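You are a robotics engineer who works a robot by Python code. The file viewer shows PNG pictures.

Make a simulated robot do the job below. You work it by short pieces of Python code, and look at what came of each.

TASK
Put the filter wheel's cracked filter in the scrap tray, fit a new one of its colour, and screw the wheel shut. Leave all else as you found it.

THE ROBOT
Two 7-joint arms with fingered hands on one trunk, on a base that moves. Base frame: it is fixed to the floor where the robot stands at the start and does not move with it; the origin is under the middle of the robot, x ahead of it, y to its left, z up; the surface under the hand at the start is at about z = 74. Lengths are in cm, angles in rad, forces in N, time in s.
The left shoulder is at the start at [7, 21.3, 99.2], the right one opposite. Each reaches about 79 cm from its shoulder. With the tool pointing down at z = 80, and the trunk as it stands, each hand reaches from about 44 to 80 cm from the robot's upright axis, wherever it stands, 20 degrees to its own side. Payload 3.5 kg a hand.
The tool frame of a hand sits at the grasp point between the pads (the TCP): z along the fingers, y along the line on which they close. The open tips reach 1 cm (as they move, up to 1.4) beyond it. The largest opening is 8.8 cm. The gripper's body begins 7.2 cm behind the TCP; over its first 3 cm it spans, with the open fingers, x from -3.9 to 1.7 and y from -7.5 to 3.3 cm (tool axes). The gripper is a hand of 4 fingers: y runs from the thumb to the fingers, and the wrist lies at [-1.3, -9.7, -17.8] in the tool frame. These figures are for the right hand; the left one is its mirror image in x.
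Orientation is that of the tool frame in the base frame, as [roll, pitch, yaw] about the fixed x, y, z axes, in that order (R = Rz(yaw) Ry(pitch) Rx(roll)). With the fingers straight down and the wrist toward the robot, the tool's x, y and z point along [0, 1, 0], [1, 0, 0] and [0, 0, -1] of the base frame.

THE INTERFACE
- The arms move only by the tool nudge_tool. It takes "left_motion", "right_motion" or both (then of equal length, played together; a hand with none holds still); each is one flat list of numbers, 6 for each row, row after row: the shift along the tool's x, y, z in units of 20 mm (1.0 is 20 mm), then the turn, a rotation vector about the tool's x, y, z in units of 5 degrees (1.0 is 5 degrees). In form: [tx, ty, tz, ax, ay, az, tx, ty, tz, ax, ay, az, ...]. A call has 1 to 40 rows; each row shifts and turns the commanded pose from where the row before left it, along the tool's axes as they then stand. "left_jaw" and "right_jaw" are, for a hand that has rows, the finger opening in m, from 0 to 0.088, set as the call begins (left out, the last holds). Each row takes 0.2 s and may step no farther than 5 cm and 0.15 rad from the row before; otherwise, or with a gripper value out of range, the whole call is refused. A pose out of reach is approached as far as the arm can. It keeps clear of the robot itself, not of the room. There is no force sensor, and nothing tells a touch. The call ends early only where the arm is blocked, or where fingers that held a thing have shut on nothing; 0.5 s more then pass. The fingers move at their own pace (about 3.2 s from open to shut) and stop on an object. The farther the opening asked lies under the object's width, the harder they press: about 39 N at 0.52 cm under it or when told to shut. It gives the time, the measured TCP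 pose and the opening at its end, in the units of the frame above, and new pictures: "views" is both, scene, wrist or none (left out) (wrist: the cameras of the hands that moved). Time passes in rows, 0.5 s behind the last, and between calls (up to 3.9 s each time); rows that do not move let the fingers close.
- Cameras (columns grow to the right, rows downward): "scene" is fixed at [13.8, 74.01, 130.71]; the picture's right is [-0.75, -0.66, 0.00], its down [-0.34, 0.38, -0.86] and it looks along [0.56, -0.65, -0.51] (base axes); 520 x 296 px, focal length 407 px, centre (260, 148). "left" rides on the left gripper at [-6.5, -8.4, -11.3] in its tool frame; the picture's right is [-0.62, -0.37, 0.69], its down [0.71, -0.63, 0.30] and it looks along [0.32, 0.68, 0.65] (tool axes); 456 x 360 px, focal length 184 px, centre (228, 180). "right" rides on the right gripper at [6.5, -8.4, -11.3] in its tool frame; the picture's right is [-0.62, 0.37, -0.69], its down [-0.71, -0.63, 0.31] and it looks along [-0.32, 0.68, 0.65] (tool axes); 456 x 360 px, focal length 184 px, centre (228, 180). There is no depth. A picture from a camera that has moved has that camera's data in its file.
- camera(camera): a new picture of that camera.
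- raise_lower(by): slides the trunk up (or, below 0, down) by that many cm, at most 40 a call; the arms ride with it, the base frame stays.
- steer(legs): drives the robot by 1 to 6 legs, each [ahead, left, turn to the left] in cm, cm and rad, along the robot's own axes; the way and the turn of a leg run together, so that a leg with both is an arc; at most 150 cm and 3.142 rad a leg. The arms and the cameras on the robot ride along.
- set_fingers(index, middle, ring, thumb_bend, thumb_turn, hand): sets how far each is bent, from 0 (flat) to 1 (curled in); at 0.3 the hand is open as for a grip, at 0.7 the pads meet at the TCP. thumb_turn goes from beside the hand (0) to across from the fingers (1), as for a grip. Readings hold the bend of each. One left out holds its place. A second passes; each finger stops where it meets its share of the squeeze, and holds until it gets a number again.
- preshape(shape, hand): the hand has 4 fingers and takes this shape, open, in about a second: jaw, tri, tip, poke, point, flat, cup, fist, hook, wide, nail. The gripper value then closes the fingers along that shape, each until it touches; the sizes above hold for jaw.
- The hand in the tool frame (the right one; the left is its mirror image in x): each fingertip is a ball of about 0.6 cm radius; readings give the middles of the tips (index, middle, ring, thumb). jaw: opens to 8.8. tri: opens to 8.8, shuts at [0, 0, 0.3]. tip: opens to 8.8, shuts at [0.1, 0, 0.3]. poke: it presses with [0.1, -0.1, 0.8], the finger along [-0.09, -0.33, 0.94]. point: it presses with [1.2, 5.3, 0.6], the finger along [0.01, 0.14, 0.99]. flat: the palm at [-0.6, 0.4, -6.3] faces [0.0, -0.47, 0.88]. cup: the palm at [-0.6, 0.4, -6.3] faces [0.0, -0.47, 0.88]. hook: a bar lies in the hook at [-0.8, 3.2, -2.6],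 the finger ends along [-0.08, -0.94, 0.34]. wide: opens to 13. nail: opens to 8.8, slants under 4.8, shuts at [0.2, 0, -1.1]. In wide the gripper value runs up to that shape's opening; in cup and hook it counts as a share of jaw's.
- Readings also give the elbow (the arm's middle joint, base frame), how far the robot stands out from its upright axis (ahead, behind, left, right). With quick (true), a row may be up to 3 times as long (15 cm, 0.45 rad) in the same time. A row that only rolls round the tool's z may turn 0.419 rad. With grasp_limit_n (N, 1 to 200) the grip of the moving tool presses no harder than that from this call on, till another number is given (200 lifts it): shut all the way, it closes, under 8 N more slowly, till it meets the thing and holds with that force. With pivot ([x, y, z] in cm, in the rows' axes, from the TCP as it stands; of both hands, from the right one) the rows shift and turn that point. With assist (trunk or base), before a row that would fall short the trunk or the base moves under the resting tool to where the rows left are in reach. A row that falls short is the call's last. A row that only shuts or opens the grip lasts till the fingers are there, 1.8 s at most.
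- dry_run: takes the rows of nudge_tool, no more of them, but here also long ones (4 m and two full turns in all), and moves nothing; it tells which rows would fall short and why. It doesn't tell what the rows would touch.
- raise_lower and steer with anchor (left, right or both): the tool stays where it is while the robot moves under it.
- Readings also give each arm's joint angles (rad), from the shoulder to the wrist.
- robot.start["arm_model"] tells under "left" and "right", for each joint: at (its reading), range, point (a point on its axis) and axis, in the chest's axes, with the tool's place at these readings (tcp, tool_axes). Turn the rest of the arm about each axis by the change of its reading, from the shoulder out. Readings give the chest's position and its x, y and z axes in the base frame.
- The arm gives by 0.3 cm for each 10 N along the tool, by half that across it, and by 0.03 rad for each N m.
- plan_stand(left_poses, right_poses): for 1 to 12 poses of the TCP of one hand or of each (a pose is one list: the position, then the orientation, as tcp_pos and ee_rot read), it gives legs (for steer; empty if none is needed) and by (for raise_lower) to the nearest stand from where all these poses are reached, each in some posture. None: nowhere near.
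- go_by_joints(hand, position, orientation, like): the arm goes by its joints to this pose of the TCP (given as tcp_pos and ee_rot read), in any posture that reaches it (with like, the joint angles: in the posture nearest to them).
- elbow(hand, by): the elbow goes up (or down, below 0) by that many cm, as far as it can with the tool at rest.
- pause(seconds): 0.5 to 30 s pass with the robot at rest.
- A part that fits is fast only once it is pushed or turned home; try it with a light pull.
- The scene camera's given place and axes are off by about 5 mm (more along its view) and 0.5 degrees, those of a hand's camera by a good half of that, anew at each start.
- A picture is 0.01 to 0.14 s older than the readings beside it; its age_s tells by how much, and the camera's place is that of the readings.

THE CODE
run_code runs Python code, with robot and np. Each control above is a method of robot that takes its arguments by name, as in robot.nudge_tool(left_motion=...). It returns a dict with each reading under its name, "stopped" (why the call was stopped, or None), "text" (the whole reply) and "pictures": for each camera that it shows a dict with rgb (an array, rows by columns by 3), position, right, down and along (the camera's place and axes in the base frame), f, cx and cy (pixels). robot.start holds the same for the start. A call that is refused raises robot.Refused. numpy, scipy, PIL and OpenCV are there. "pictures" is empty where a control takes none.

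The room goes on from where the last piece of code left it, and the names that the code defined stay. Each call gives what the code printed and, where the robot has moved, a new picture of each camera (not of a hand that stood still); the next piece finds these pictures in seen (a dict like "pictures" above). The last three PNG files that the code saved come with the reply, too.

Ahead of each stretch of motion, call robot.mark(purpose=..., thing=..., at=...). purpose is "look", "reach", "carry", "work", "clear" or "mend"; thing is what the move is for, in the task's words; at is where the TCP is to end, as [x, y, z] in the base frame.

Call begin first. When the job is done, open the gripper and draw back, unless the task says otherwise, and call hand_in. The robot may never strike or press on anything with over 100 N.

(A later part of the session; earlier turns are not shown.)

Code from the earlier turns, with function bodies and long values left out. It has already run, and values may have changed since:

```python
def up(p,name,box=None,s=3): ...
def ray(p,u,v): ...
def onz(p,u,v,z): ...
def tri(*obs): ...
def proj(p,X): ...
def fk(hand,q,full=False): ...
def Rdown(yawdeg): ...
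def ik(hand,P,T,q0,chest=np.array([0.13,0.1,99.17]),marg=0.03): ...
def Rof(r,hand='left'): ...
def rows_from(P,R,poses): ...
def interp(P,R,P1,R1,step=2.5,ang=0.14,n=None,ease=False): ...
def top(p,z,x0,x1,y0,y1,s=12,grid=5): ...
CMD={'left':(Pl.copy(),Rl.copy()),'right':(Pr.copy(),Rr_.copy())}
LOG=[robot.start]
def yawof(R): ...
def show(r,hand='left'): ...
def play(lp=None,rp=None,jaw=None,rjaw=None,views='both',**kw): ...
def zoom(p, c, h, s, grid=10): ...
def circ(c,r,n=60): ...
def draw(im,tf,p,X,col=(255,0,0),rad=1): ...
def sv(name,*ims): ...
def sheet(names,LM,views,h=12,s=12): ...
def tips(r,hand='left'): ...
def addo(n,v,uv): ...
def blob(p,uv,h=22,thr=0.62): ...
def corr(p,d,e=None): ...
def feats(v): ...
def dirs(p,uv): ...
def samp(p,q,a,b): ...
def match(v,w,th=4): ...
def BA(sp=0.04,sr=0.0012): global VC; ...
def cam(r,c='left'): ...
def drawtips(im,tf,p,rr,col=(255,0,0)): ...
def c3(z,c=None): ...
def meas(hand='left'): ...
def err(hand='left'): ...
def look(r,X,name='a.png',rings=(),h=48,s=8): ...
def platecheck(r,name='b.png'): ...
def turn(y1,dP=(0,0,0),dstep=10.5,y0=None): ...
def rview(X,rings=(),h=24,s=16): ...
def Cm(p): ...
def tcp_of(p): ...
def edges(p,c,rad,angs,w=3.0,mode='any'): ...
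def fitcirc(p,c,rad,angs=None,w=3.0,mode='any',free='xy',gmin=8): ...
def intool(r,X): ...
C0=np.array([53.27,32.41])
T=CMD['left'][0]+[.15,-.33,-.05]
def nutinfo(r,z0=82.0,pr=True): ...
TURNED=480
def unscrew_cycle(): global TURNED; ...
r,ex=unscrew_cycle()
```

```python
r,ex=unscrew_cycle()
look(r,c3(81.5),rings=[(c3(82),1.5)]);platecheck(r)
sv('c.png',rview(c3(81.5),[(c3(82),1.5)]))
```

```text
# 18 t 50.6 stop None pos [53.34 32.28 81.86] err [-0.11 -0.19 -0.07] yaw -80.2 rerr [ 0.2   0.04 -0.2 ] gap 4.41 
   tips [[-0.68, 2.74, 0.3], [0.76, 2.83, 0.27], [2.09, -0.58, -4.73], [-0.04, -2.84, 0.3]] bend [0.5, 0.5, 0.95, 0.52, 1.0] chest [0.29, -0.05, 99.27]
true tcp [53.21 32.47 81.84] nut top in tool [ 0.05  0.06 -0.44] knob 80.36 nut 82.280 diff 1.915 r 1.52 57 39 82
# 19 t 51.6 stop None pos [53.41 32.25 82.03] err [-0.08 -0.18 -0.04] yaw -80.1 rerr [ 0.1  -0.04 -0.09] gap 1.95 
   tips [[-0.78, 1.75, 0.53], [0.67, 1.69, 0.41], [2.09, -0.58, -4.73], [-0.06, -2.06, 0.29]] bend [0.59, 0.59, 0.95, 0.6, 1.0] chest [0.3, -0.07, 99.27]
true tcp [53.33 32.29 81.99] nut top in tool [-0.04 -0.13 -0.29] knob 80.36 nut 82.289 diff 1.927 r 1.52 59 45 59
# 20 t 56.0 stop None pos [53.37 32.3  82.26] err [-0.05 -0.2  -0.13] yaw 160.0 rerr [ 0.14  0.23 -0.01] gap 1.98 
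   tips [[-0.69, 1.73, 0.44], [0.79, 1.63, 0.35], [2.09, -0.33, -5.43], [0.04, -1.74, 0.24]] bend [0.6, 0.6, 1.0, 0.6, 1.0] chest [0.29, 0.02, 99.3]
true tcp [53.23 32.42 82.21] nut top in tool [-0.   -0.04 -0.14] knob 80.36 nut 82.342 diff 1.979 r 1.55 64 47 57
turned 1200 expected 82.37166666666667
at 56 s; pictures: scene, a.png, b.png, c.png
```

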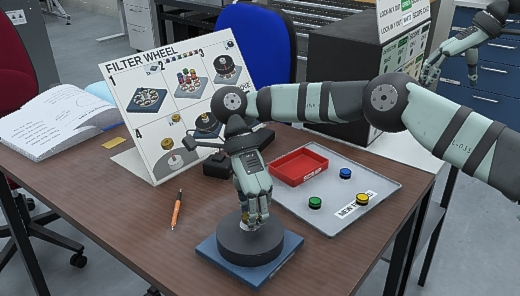

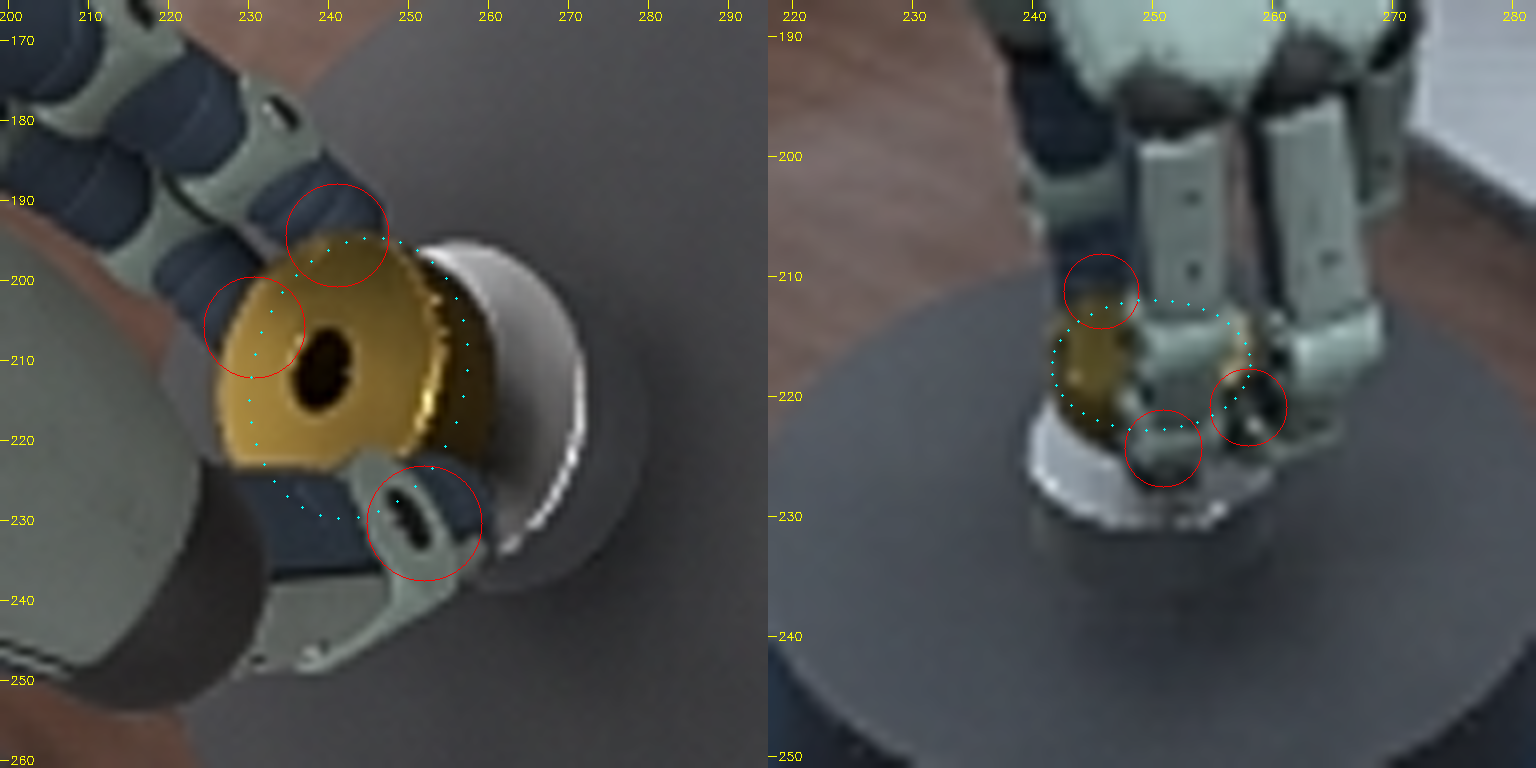

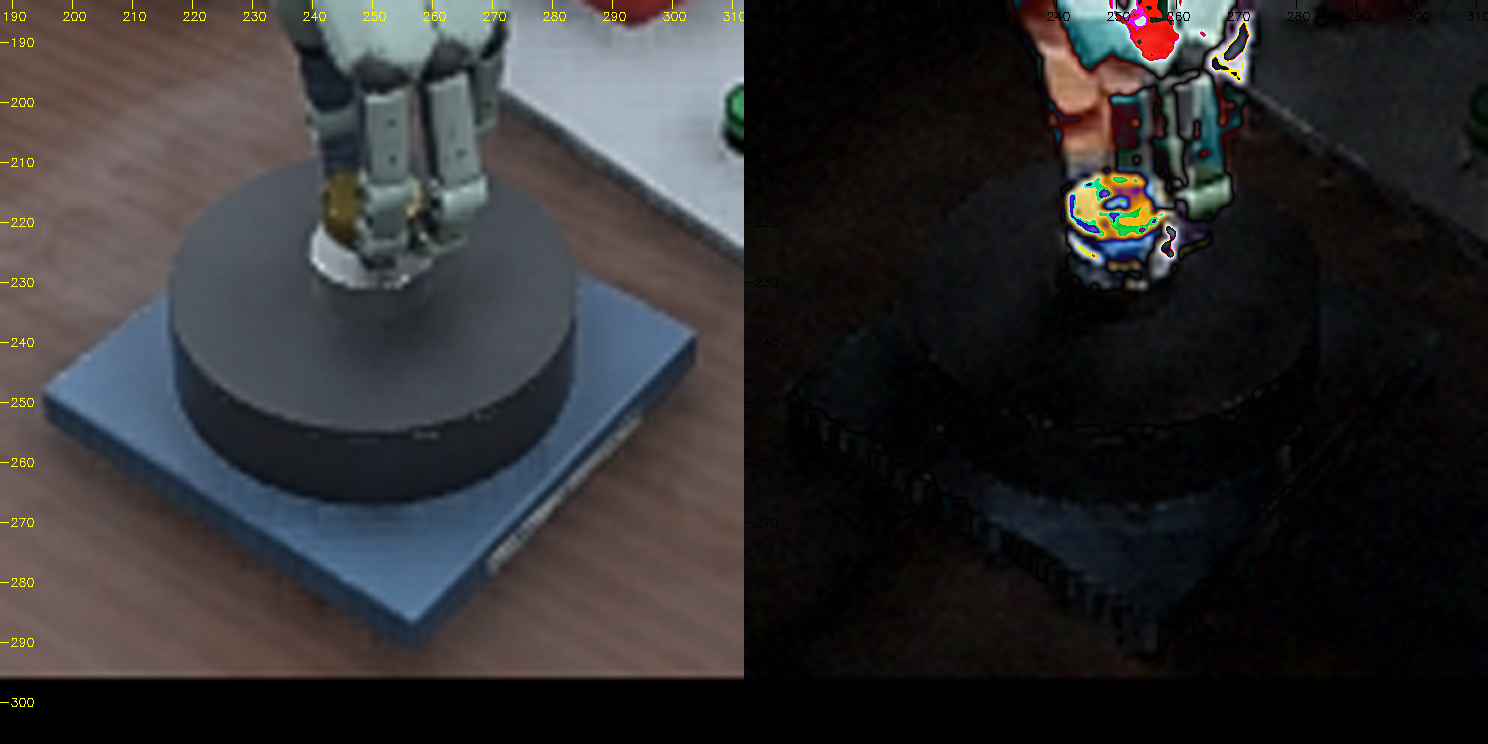

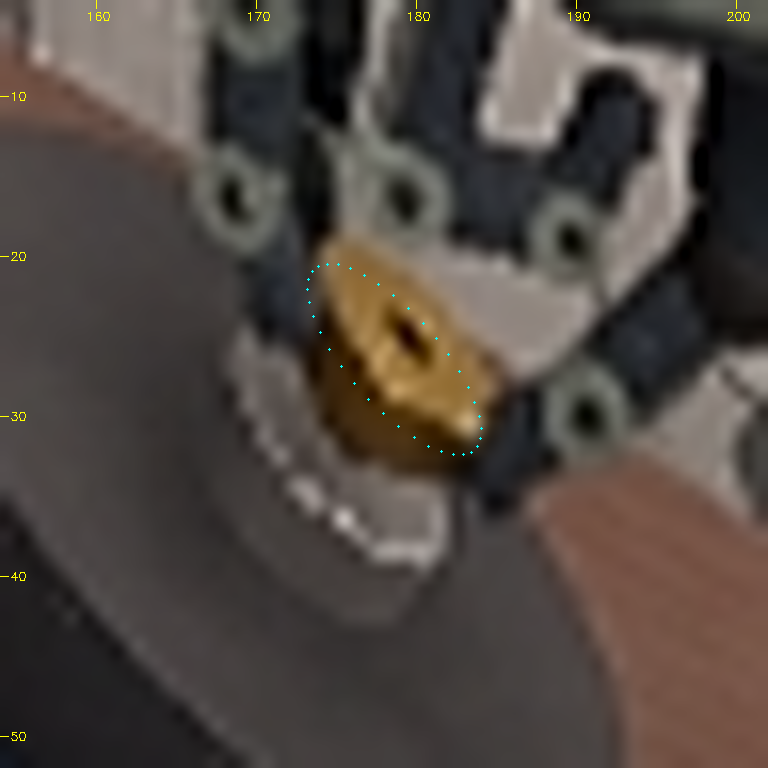

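```python
for k in range(3):
    r,ex=unscrew_cycle()
    if r['stopped'] or ex>0.02 or ex<-0.075:break
look(r,c3(81.5),rings=[(c3(82),1.5)]);platecheck(r)
sv('c.png',rview(c3(81.5),[(c3(82),1.5)]))
```

```text
# 21 t 60.5 stop None pos [53.24 32.34 81.99] err [-0.21 -0.13 -0.02] yaw -80.4 rerr [ 0.2  -0.31 -0.43] gap 4.3 
   tips [[-0.81, 2.84, 0.27], [0.78, 2.79, 0.31], [2.09, -0.5, -4.68], [-0.04, -2.78, 0.32]] bend [0.5, 0.51, 0.95, 0.51, 1.0] chest [0.21, -0.0, 99.08]
true tcp [53.25 32.36 82.08] nut top in tool [ 0.03 -0.04 -0.29] knob 80.37 nut 82.373 diff 2.000 r 1.52 63 42 86
# 22 t 62.6 stop None pos [53.51 32.34 82.05] err [ 0.05 -0.16  0.  ] yaw -80.1 rerr [-0.   -0.18 -0.15] gap 2.36 
   tips [[-0.68, 1.85, 0.42], [0.77, 1.75, 0.34], [2.07, -0.49, -5.17], [-0.04, -1.8, 0.24]] bend [0.59, 0.61, 1.0, 0.59, 1.0] chest [0.21, 0.01, 99.08]
true tcp [53.36 32.39 82.09] nut top in tool [-0.08 -0.03 -0.29] knob 80.35 nut 82.386 diff 2.037 r 1.50 58 46 58
# 23 t 67.0 stop None pos [53.35 32.21 82.31] err [-0.07 -0.29 -0.16] yaw 159.6 rerr [ 0.36  0.15 -0.35] gap 2.26 
   tips [[-0.74, 1.8, 0.35], [0.89, 1.71, 0.36], [2.19, -0.33, -5.63], [-0.04, -1.8, 0.24]] bend [0.59, 0.6, 1.0, 0.6, 1.0] chest [0.3, -0.0, 99.05]
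true tcp [53.24 32.3  82.31] nut top in tool [-0.11  0.01 -0.15] knob 80.36 nut 82.458 diff 2.098 r 1.52 60 45 53
turned 1440 expected 82.455
# 24 t 71.5 stop None pos [53.29 32.41 82.23] err [-0.16 -0.06  0.14] yaw -80.3 rerr [ 0.22 -0.08 -0.26] gap 4.3 
   tips [[-0.71, 2.72, 0.25], [0.65, 2.83, 0.3], [2.16, -0.61, -4.71], [-0.03, -2.8, 0.34]] bend [0.5, 0.5, 0.95, 0.51, 1.0] chest [0.28, 0.09, 99.15]
true tcp [53.3  32.52 82.13] nut top in tool [-0.05  0.1  -0.31] knob 80.38 nut 82.448 diff 2.070 r 1.52 59 44 88
# 25 t 73.4 stop None pos [53.41 32.36 82.22] err [-0.02 -0.04  0.07] yaw -79.9 rerr [0.26 0.05 0.14] gap 2.25 
   tips [[-0.77, 1.75, 0.31], [0.87, 1.72, 0.26], [2.1, -0.67, -5.21], [0.02, -1.8, 0.19]] bend [0.6, 0.6, 0.99, 0.59, 1.0] chest [0.28, 0.08, 99.15]
true tcp [53.23 32.37 82.15] nut top in tool [ 0.05 -0.04 -0.31] knob 80.37 nut 82.459 diff 2.089 r 1.51 60 43 63
# 26 t 78.5 stop None pos [53.38 32.21 82.61] err [-0.04 -0.29  0.06] yaw 159.6 rerr [ 0.15  0.41 -0.35] gap 2.4 
   tips [[-0.79, 1.63, 0.19], [0.87, 1.72, 0.26], [2.1, -0.38, -5.54], [0.07, -1.9, 0.21]] bend [0.61, 0.61, 1.0, 0.6, 1.0] chest [0.42, 0.0, 99.16]
true tcp [53.16 32.47 82.6 ] nut top in tool [ 0.02 -0.12 -0.39] knob 80.35 nut 82.996 diff 2.643 r 1.52 58 51 54
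turned 1680 expected 82.53833333333333
at 78 s; pictures: scene, left, a.png, b.png, c.png
```

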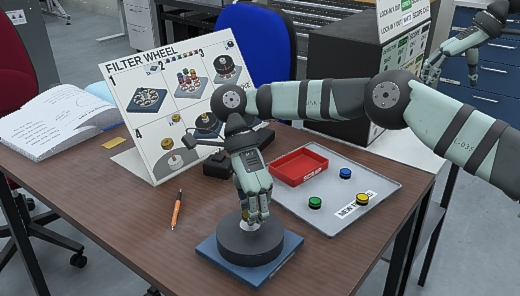

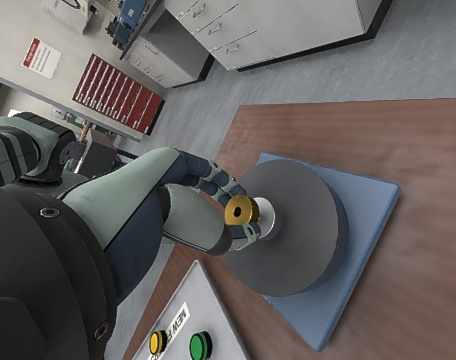

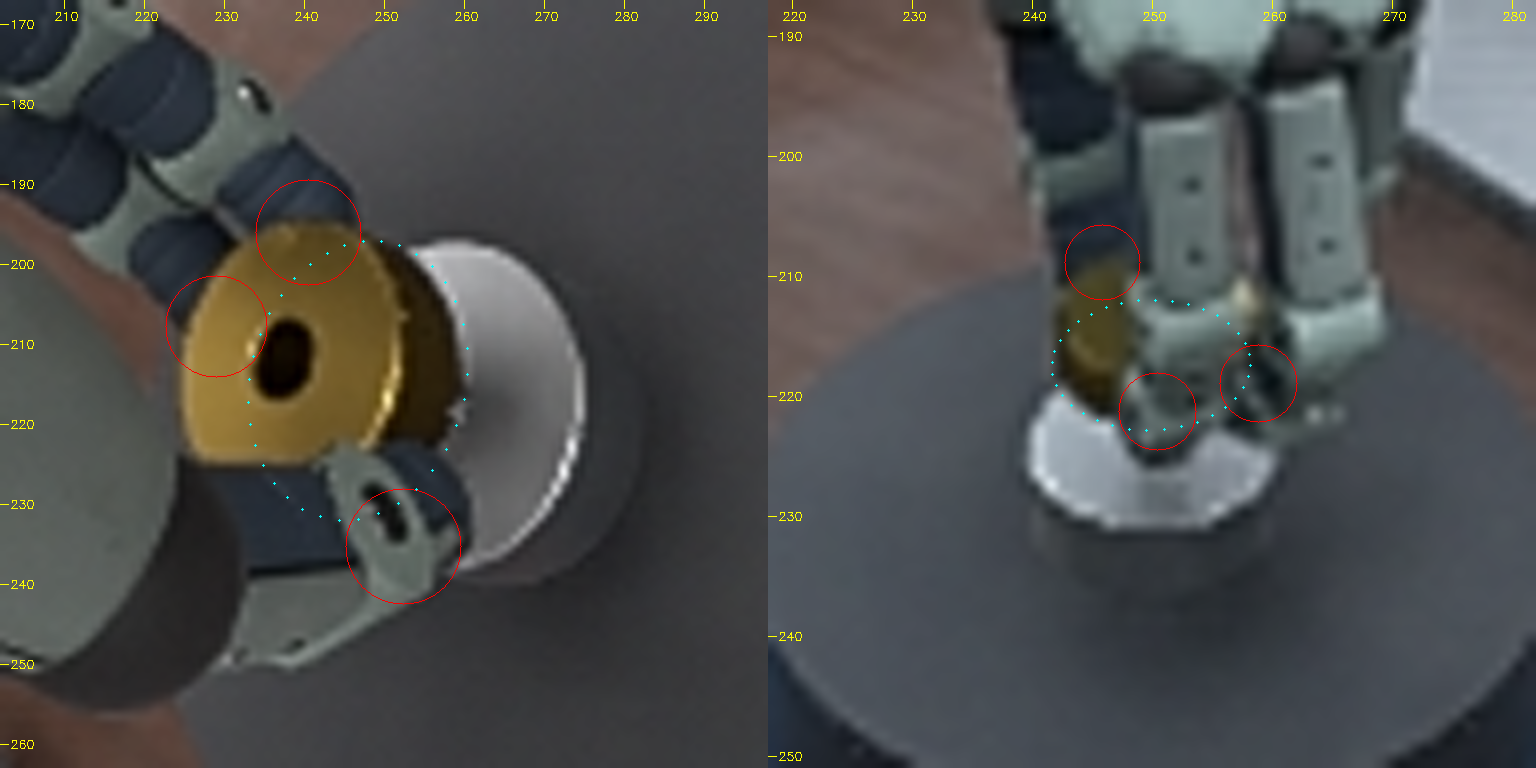

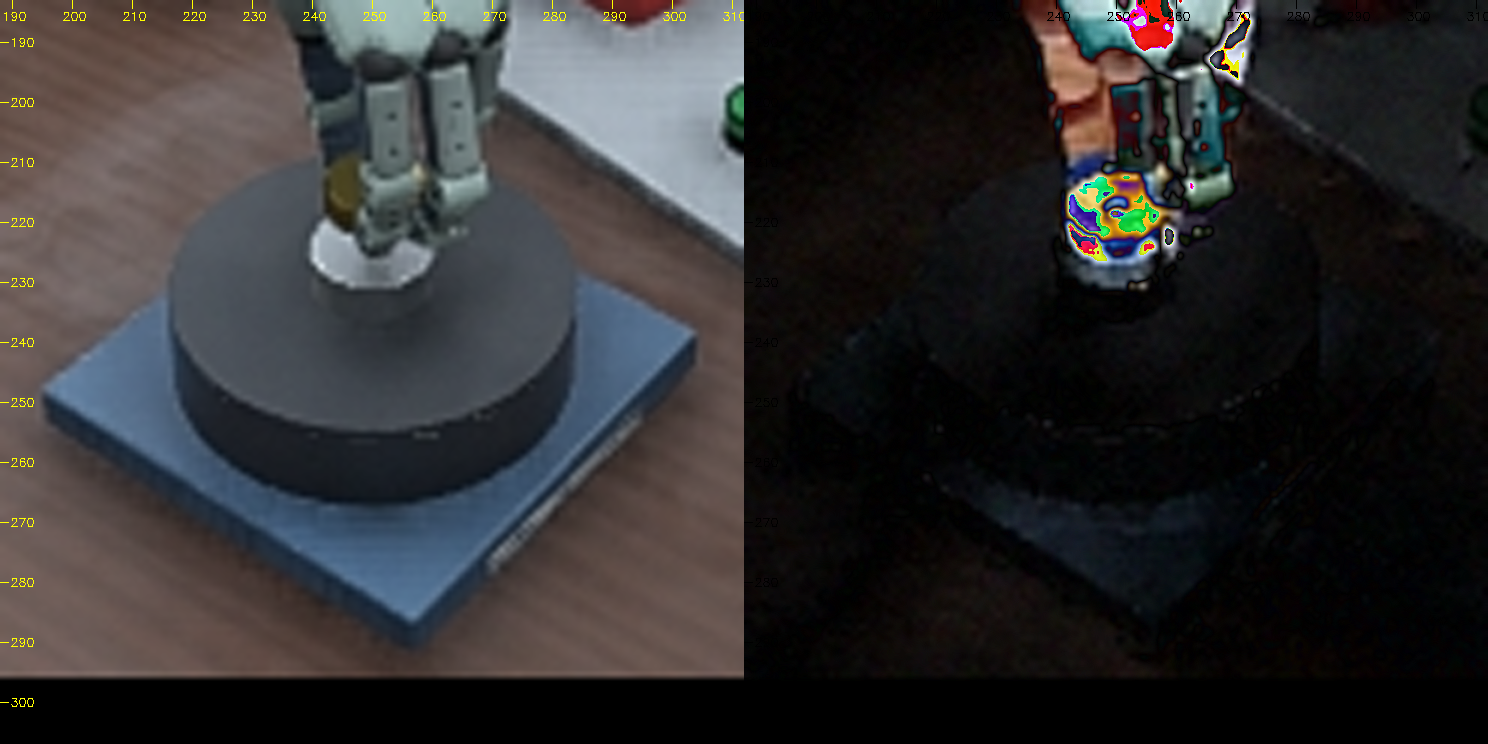

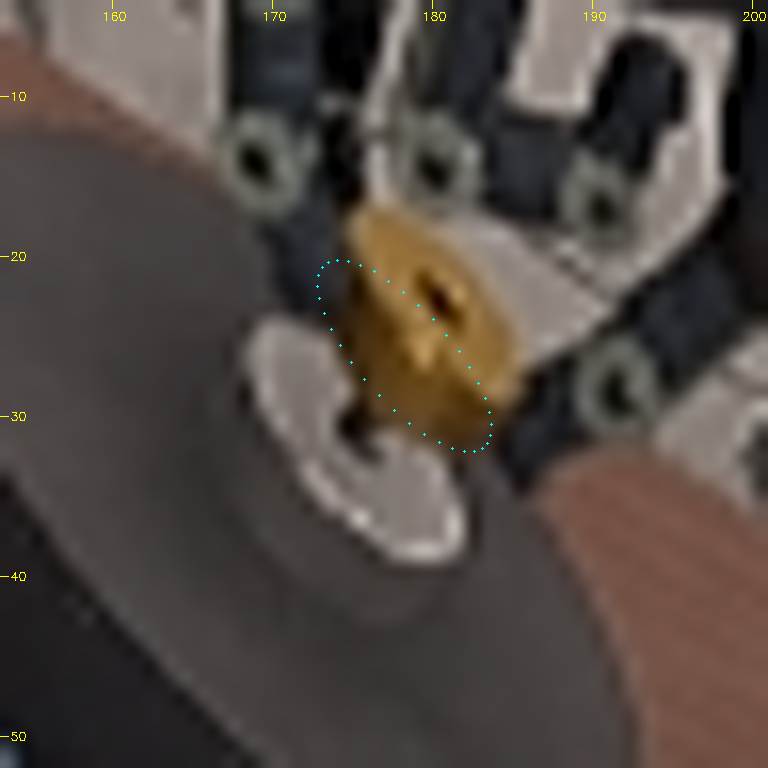

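```python
def camfix(r):
    p=cam(r);cv,_=fitcirc(p,c3(79.0),6.3,w=4,free='xyz');p['position']=p['position']-(cv[:3]-c3(79.0));return p
from scipy.ndimage import gaussian_filter
def ncc_z(p,q,box,zs):
    out=[]
    for z in zs:
        a,b=[top(x,z,*box,s=8,grid=0).astype(float).mean(2) for x in (p,q)]
        a=gaussian_filter(a,1.5)-gaussian_filter(a,6);b=gaussian_filter(b,1.5)-gaussian_filter(b,6)
        out.append((a*b).sum()/np.sqrt((a*a).sum()*(b*b).sum()+1e-9))
    out=np.array(out);return round(zs[out.argmax()],2),round(out.max(),2)
F={i:camfix(LOG[i]) for i in (2,3,4,6,7,8)}
zs=np.arange(73,75.5,0.05)
print(ncc_z(F[4],F[8],(36,43,30,46),zs),ncc_z(F[4],F[8],(47,58,42,46),zs),ncc_z(F[4],F[7],(64,70,28,36),zs),ncc_z(F[3],F[8],(40,54,45,49),zs),ncc_z(F[2],F[8],(40,48,45,49),zs),ncc_z(F[2],F[8],(43,47,7,13),zs))
sv('a.png',*[top(F[i],74.3,30,80,10,52,s=12) for i in (4,7,8)])
P,R=CMD['left']
for yw in (90,60,30):
    lp=[(P+[0,0,3],R)]+interp(P+[0,0,3],R,[39.7,30,82],Rdown(yw),n=10)+[(np.array([39.7,30,75.5]),Rdown(yw)),(np.array([53.3,32.4,80]),Rdown(yw)),(np.array([68,26.5,79]),Rdown(yw))]
    print(yw,robot.dry_run(left_motion=rows_from(P,R,lp))['text'].split('left fingertips')[0])
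```

```text
(np.float64(75.45), np.float64(0.22)) (np.float64(73.05), np.float64(-0.02)) (np.float64(74.2), np.float64(0.26)) (np.float64(73.45), np.float64(0.03)) (np.float64(74.65), np.float64(0.03)) (np.float64(74.45), np.float64(0.97))
90 left hand would fall short: row 14 (row 14: the arm is stretched; short by 0.5 cm and 0.0 rad; no clear posture reaches the last pose from here; it does with the base 10.0 cm ahead and 0.0 to the left; it does with the tool turned by [0.0, -0.524, 0.0] rad about the base axes; with assist the robot looks for a place from which the rows are in reach)

60 every row is in reach

30 every row is in reach
at 78 s; pictures: scene, a.png
```

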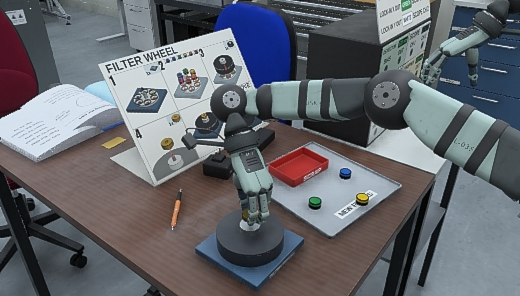

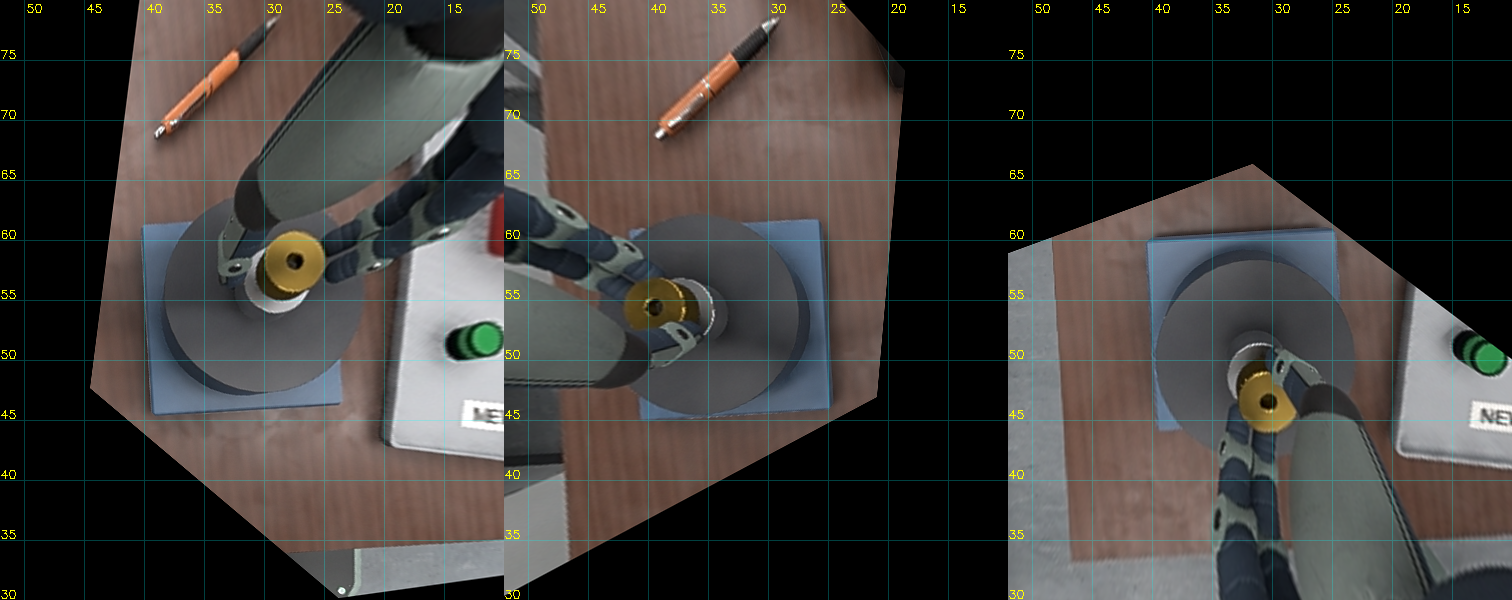

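```python
from scipy.interpolate import PchipInterpolator
def path(keys,hand='left',y0=None):
    # keys: (pos, yaw, rows to get there); smooth monotone spline through them
    P,R=CMD[hand];t=[0];V=[np.r_[P,yawof(R) if y0 is None else y0]]
    for p,y,n in keys:t.append(t[-1]+n);V.append(np.r_[p,y])
    t=[-1]+t+[t[-1]+1];V=[V[0]]+V+[V[-1]]
    f=PchipInterpolator(t,np.array(V),axis=0)
    return [(v[:3],Rdown(v[3])) for v in f(np.arange(1,t[-2]+1))]
def chk(lp):
    a=np.array(rows_from(*CMD['left'],lp)).reshape(-1,6)
    print('rows',len(a),'max step %.2f cm'%(np.linalg.norm(a[:,:3],axis=1).max()*2),'max turn %.3f'%(np.radians(np.linalg.norm(a[:,3:],axis=1).max()*5)))
    print(robot.dry_run(left_motion=a.ravel().tolist())['text'].split('left fingertips')[0])
P,R=CMD['left']
NP=np.array([40.0,31.0,75.35])
robot.mark(purpose='carry',thing='thumb nut',at=NP.tolist())
lp=path([(P+[0,0,2.0],160,4),([46,31.6,84.5],112,8),([40,31,78.2],62,9),(NP+[0,0,0.5],60,3),(NP,60,2)])
chk(lp)
r=play(lp)
look(r,NP,rings=[(NP+[0,0,.4],1.5)]);platecheck(r)
sv('c.png',rview(NP,[(NP+[0,0,.4],1.5)]),rview(c3(81),[(c3(80.37),1.9)]))
```

```text
rows 26 max step 1.24 cm max turn 0.139
every row is in reach

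# 27 t 84.0 stop None pos [39.92 30.91 75.32] err [-0.08 -0.09 -0.03] yaw 60.2 rerr [ 0.03 -0.02  0.23] gap 2.22 
   tips [[-0.66, 1.61, 0.32], [0.74, 1.7, 0.32], [2.1, -0.38, -5.54], [0.1, -1.74, 0.16]] bend [0.61, 0.6, 1.0, 0.6, 1.0] chest [0.28, -0.11, 99.03]
at 84 s; pictures: scene, left, a.png, b.png, c.png
```

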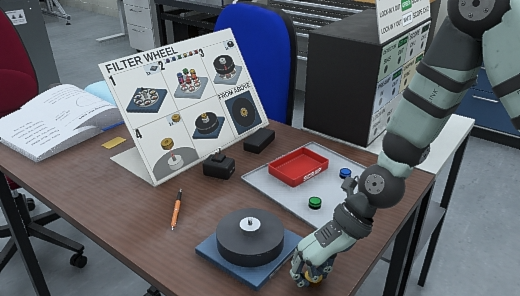

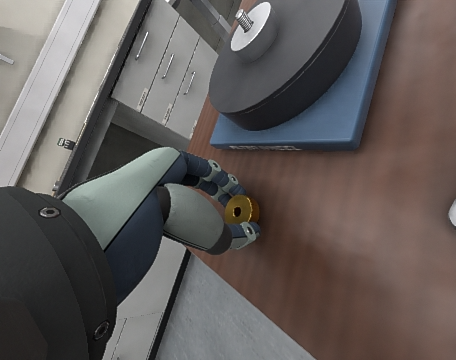

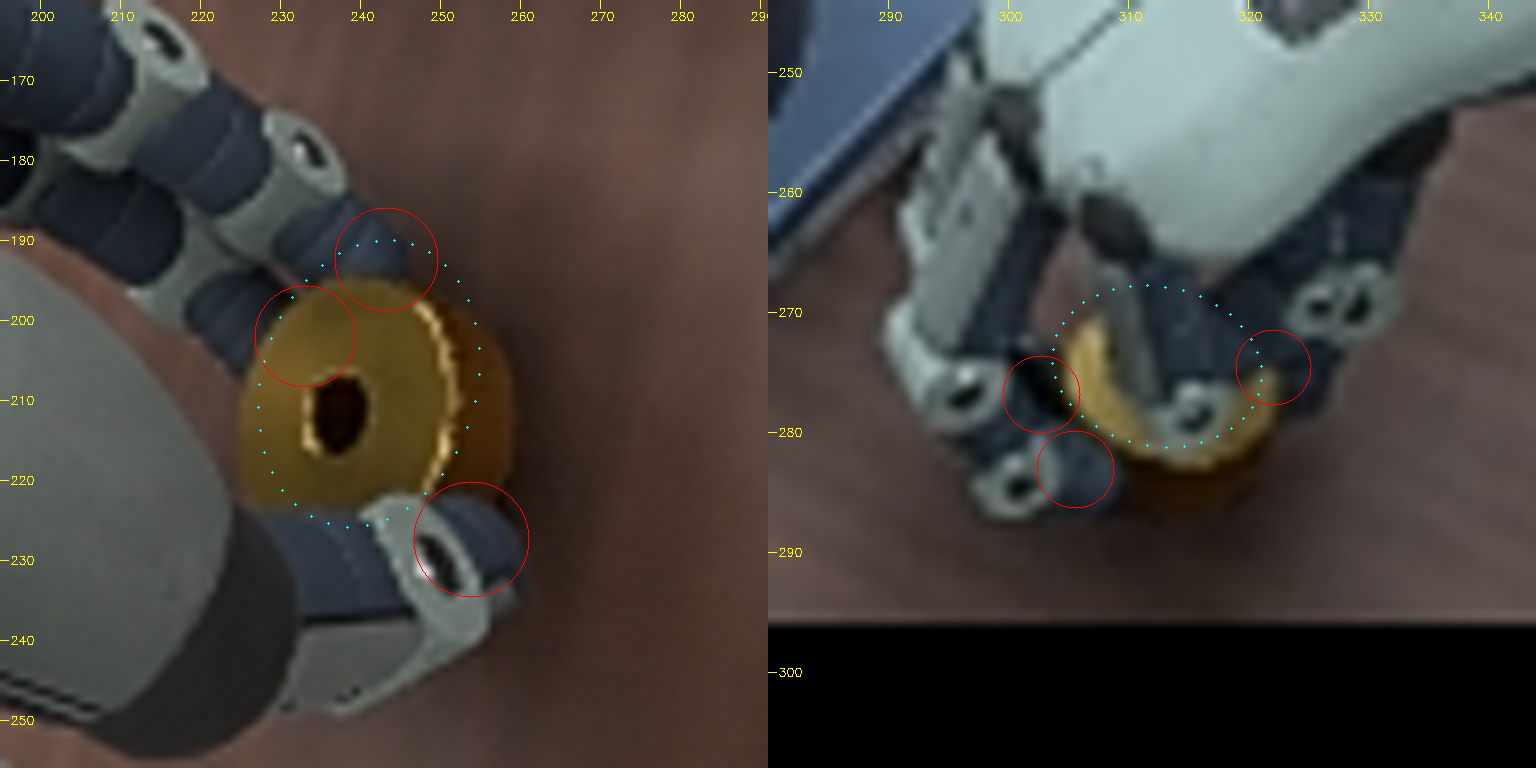

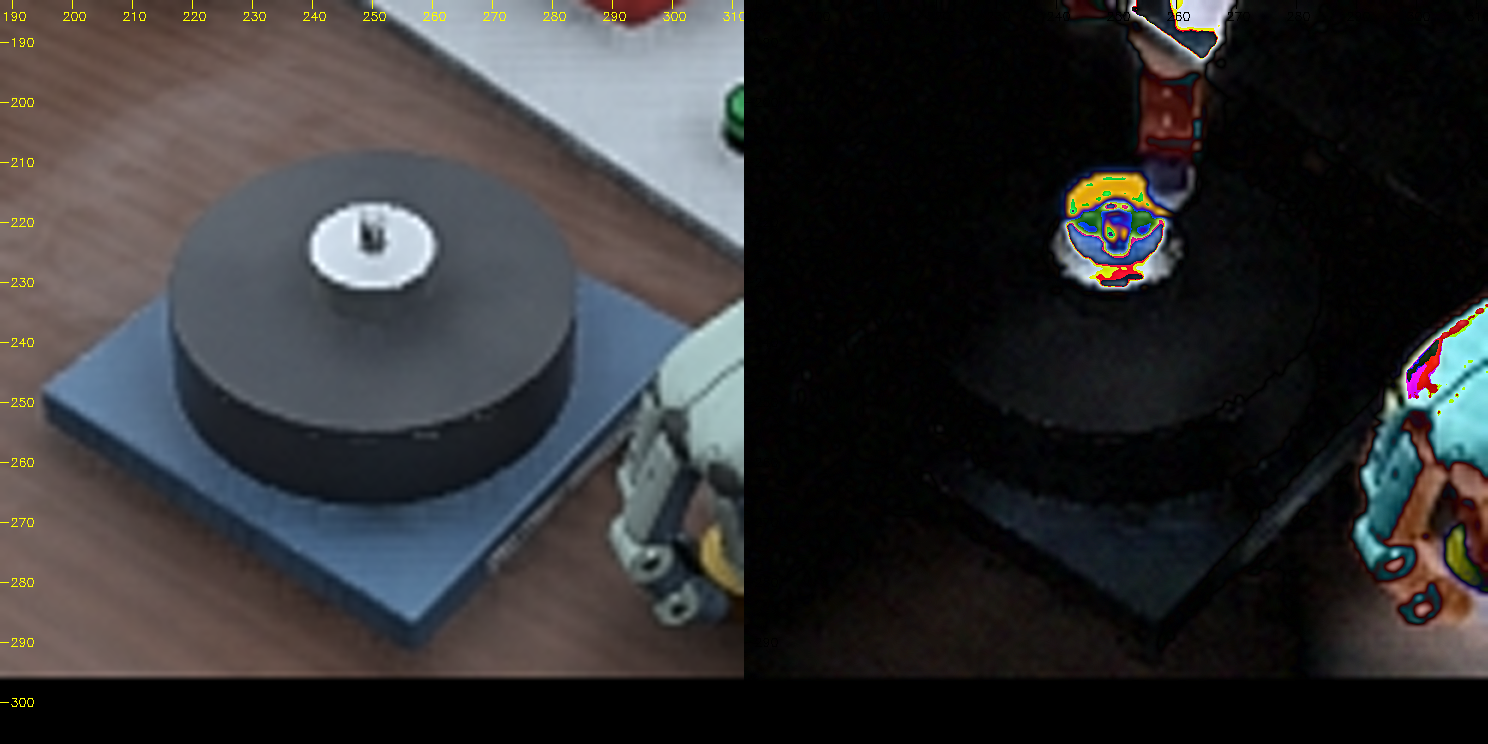

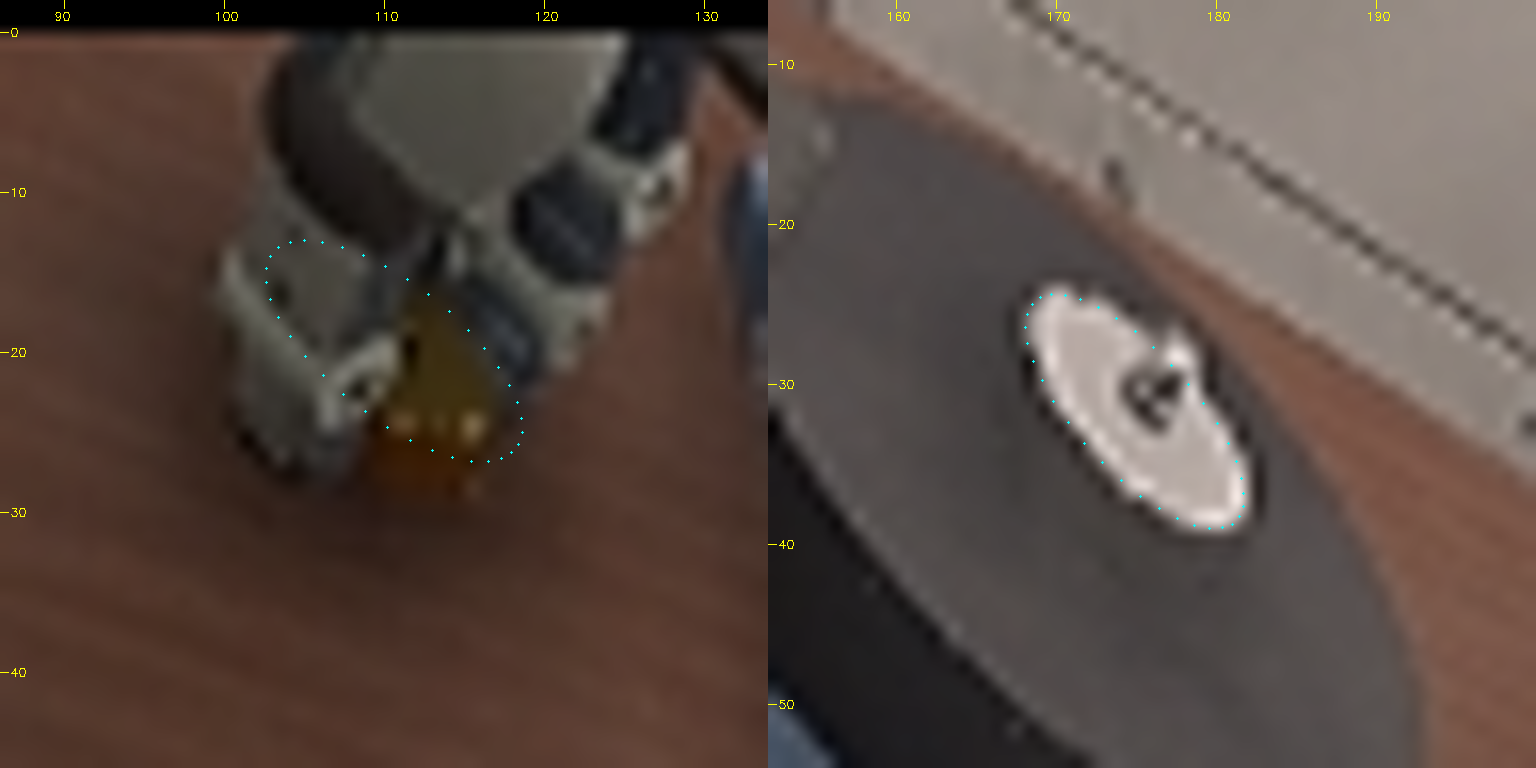

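```python
P,R=CMD['left']
robot.mark(purpose='clear',thing='thumb nut',at=(P+[0,0,-.12]).tolist())
r=play([(P+[0,0,-.12],R)]*3,jaw=0.052)
K=np.array([53.37,32.5,80.15])
robot.mark(purpose='reach',thing="filter wheel's cover",at=K.tolist())
lp=path([(P+[0,0,3.5],59,3),([45.5,31.6,84.2],46,5),(K+[0,0,3.6],30,5),(K+[0,0,1.7],30,2)])
chk(lp)
r=play(lp)
def truetcp(r):
    p=cam(r);cv,n=fitcirc(p,c3(79.0),6.3,w=4,free='xyz');P,R=tcp_of(r['pictures']['left'])
    Pt=P-(cv[:3]-c3(79.0));print('true tcp',Pt,n,'cmd',CMD['left'][0]);return Pt
truetcp(r)
look(r,K,rings=[(c3(80.37),1.9)])
sv('b.png',zoom(LOG[-2]['pictures']['left'],(245,210),48,8)[0],zoom(r['pictures']['scene'],(312,272),24,16)[0])
```

```text
# 28 t 85.0 stop None pos [39.86 30.96 75.34] err [-0.14 -0.04  0.11] yaw 60.2 rerr [ 0.03 -0.02  0.23] gap 3.39 
   tips [[-0.76, 2.27, 0.26], [0.65, 2.41, 0.3], [2.17, -0.61, -5.39], [0.02, -2.49, 0.32]] bend [0.55, 0.54, 1.0, 0.55, 1.0] chest [0.27, -0.12, 99.03]
rows 15 max step 2.07 cm max turn 0.073
every row is in reach

# 29 t 88.4 stop None pos [53.09 32.32 81.86] err [-0.28 -0.18  0.01] yaw 30.1 rerr [0.2  0.22 0.09] gap 5.19 
   tips [[-0.73, 3.16, 0.32], [0.63, 3.2, 0.33], [2.06, -0.65, -4.67], [-0.01, -3.29, 0.25]] bend [0.47, 0.47, 0.95, 0.46, 1.0] chest [0.31, -0.08, 99.03]
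true tcp [53.09 32.55 81.8 ] 61 cmd [53.37 32.5  81.85]
at 88 s; pictures: scene, left, a.png, b.png
```

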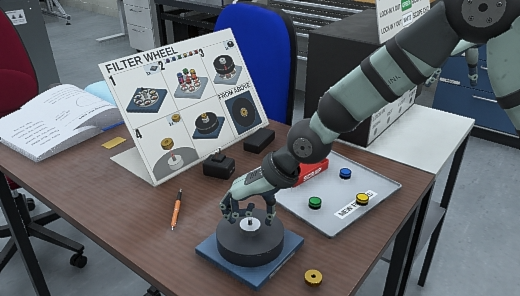

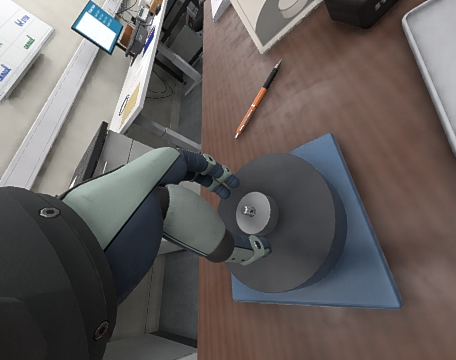

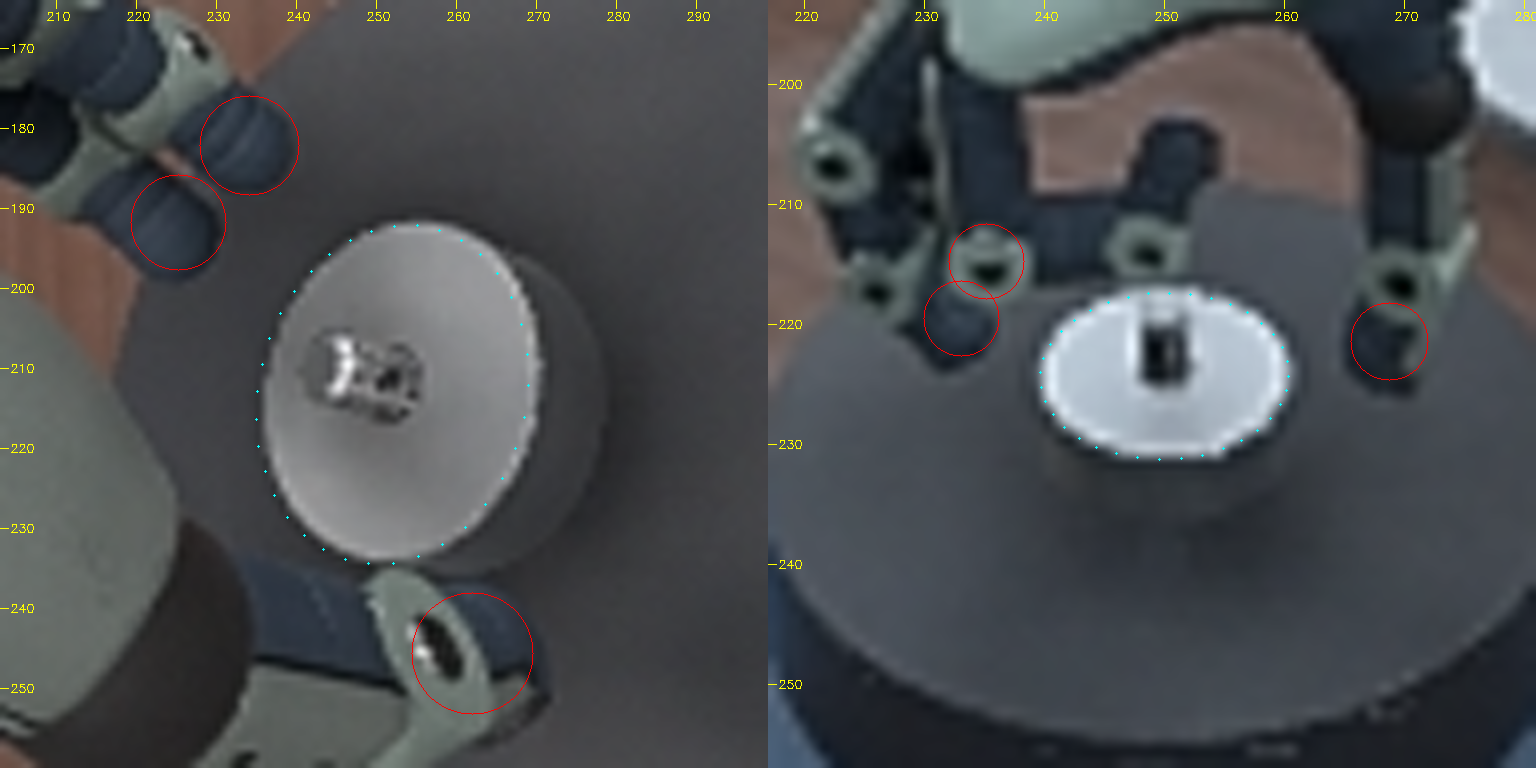

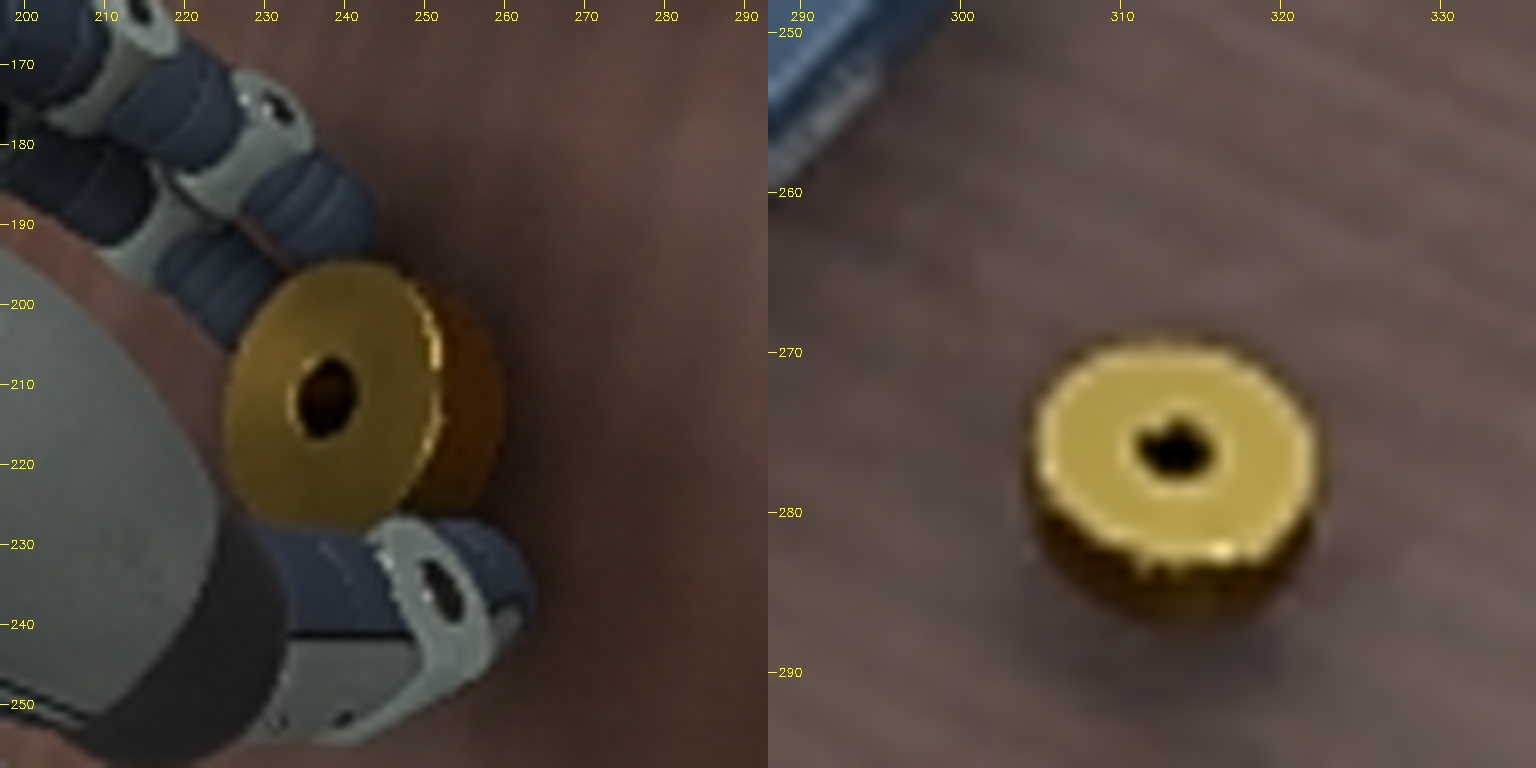

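```python
T=np.array([53.52,32.40,80.17])
r=play([(T+[0,0,1.0],Rdown(30)),(T+[0,0,.3],Rdown(30)),(T,Rdown(30))],jaw=0.048)
Pt=truetcp(r)
d=c3(80.12)-Pt;assert np.linalg.norm(d)<0.4
T=T+0.7*d
r=play([(T,Rdown(30))]*4,jaw=0.0,grasp_limit_n=20)
Pt=truetcp(r)
look(r,K,rings=[(c3(80.37),1.9)])
```

```text
# 30 t 89.4 stop None pos [53.34 32.33 80.14] err [-0.18 -0.07 -0.03] yaw 30.1 rerr [0.2  0.22 0.09] gap 4.77 
   tips [[-0.73, 3.02, 0.28], [0.68, 2.96, 0.28], [2.06, -0.65, -4.67], [0.06, -3.15, 0.17]] bend [0.48, 0.48, 0.95, 0.49, 1.0] chest [0.3, -0.08, 99.03]
true tcp [53.23 32.54 80.17] 63 cmd [53.52 32.4  80.17]
# 31 t 91.4 stop None pos [53.47 32.26 80.19] err [-0.08 -0.05  0.05] yaw 30.1 rerr [0.2  0.22 0.09] gap 2.94 
   tips [[-0.63, 2.06, 0.32], [0.7, 2.08, 0.28], [2.1, -0.59, -5.32], [0.0, -2.26, 0.21]] bend [0.57, 0.56, 1.0, 0.55, 1.0] chest [0.31, -0.08, 99.03]
true tcp [53.36 32.32 80.13] 64 cmd [53.55 32.31 80.14]
at 91 s; pictures: scene, left, a.png
```

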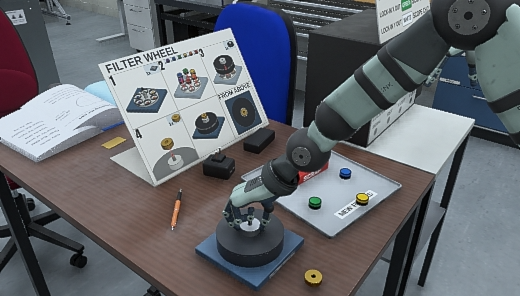

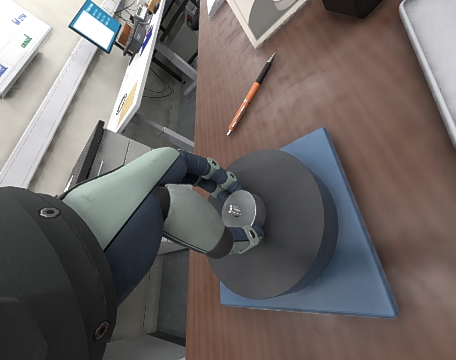

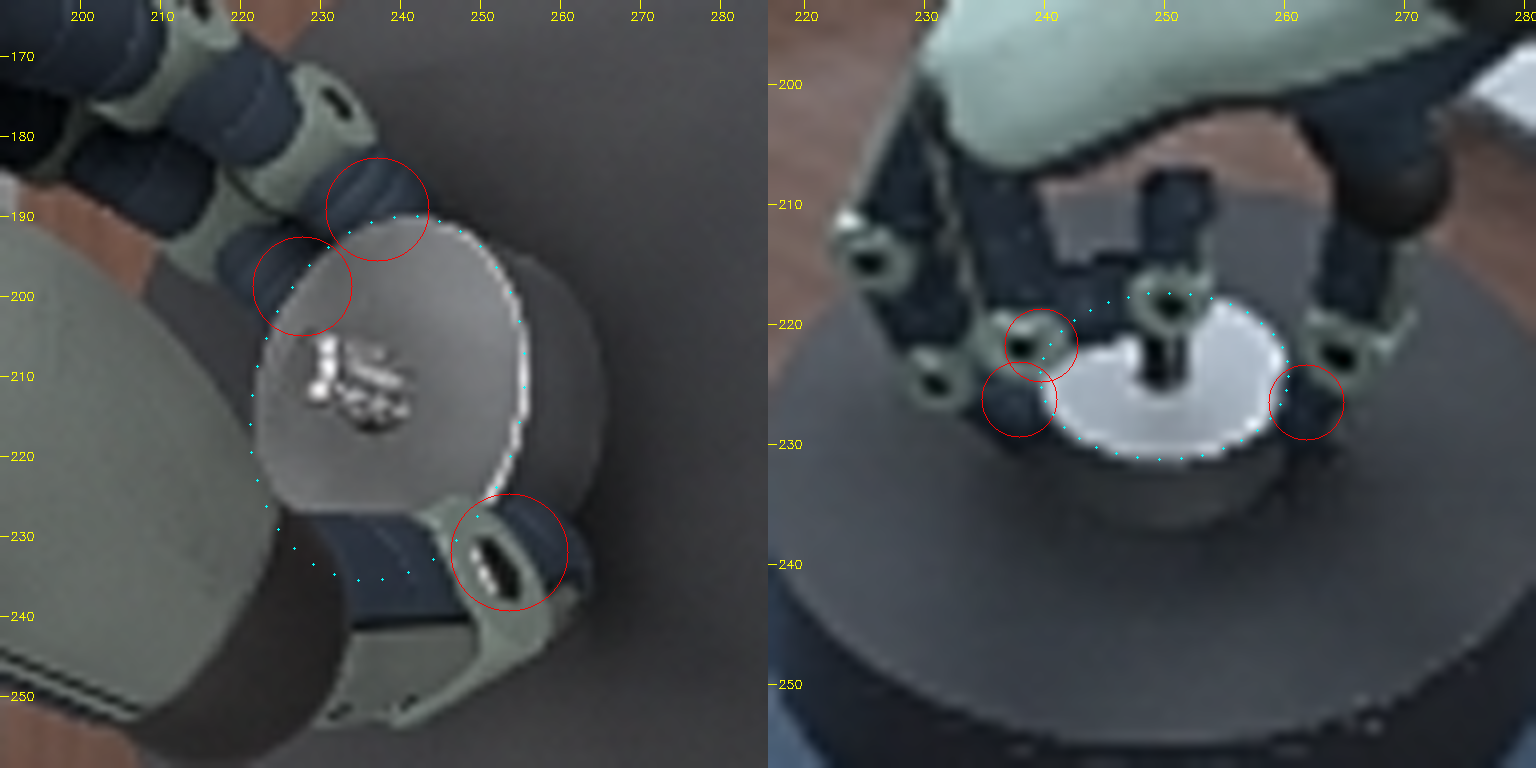

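```python
P,R=CMD['left']
CP=np.array([68.3,26.2,78.8])
robot.mark(purpose='carry',thing="filter wheel's cover",at=CP.tolist())
r=play(path([(P+[-.04,.04,1.5],30,4),(P+[-.04,.04,4.2],30,4)]))
truetcp(r)
look(r,c3(83));platecheck(r)
sv('c.png',rview(c3(80),h=40,s=10),top(F[7],74.2,55,80,10,42,s=32))
```

```text
# 32 t 93.9 stop None pos [53.41 32.29 84.41] err [-0.1  -0.06  0.07] yaw 30.1 rerr [0.2  0.22 0.09] gap 2.87 
   tips [[-0.71, 2.01, 0.29], [0.81, 2.12, 0.28], [2.11, -0.45, -5.5], [-0.09, -2.23, 0.18]] bend [0.57, 0.57, 1.0, 0.55, 1.0] chest [0.3, -0.07, 99.03]
true tcp [53.35 32.16 85.15] 20 cmd [53.51 32.35 84.34]
at 94 s; pictures: scene, left, a.png, b.png, c.png
```

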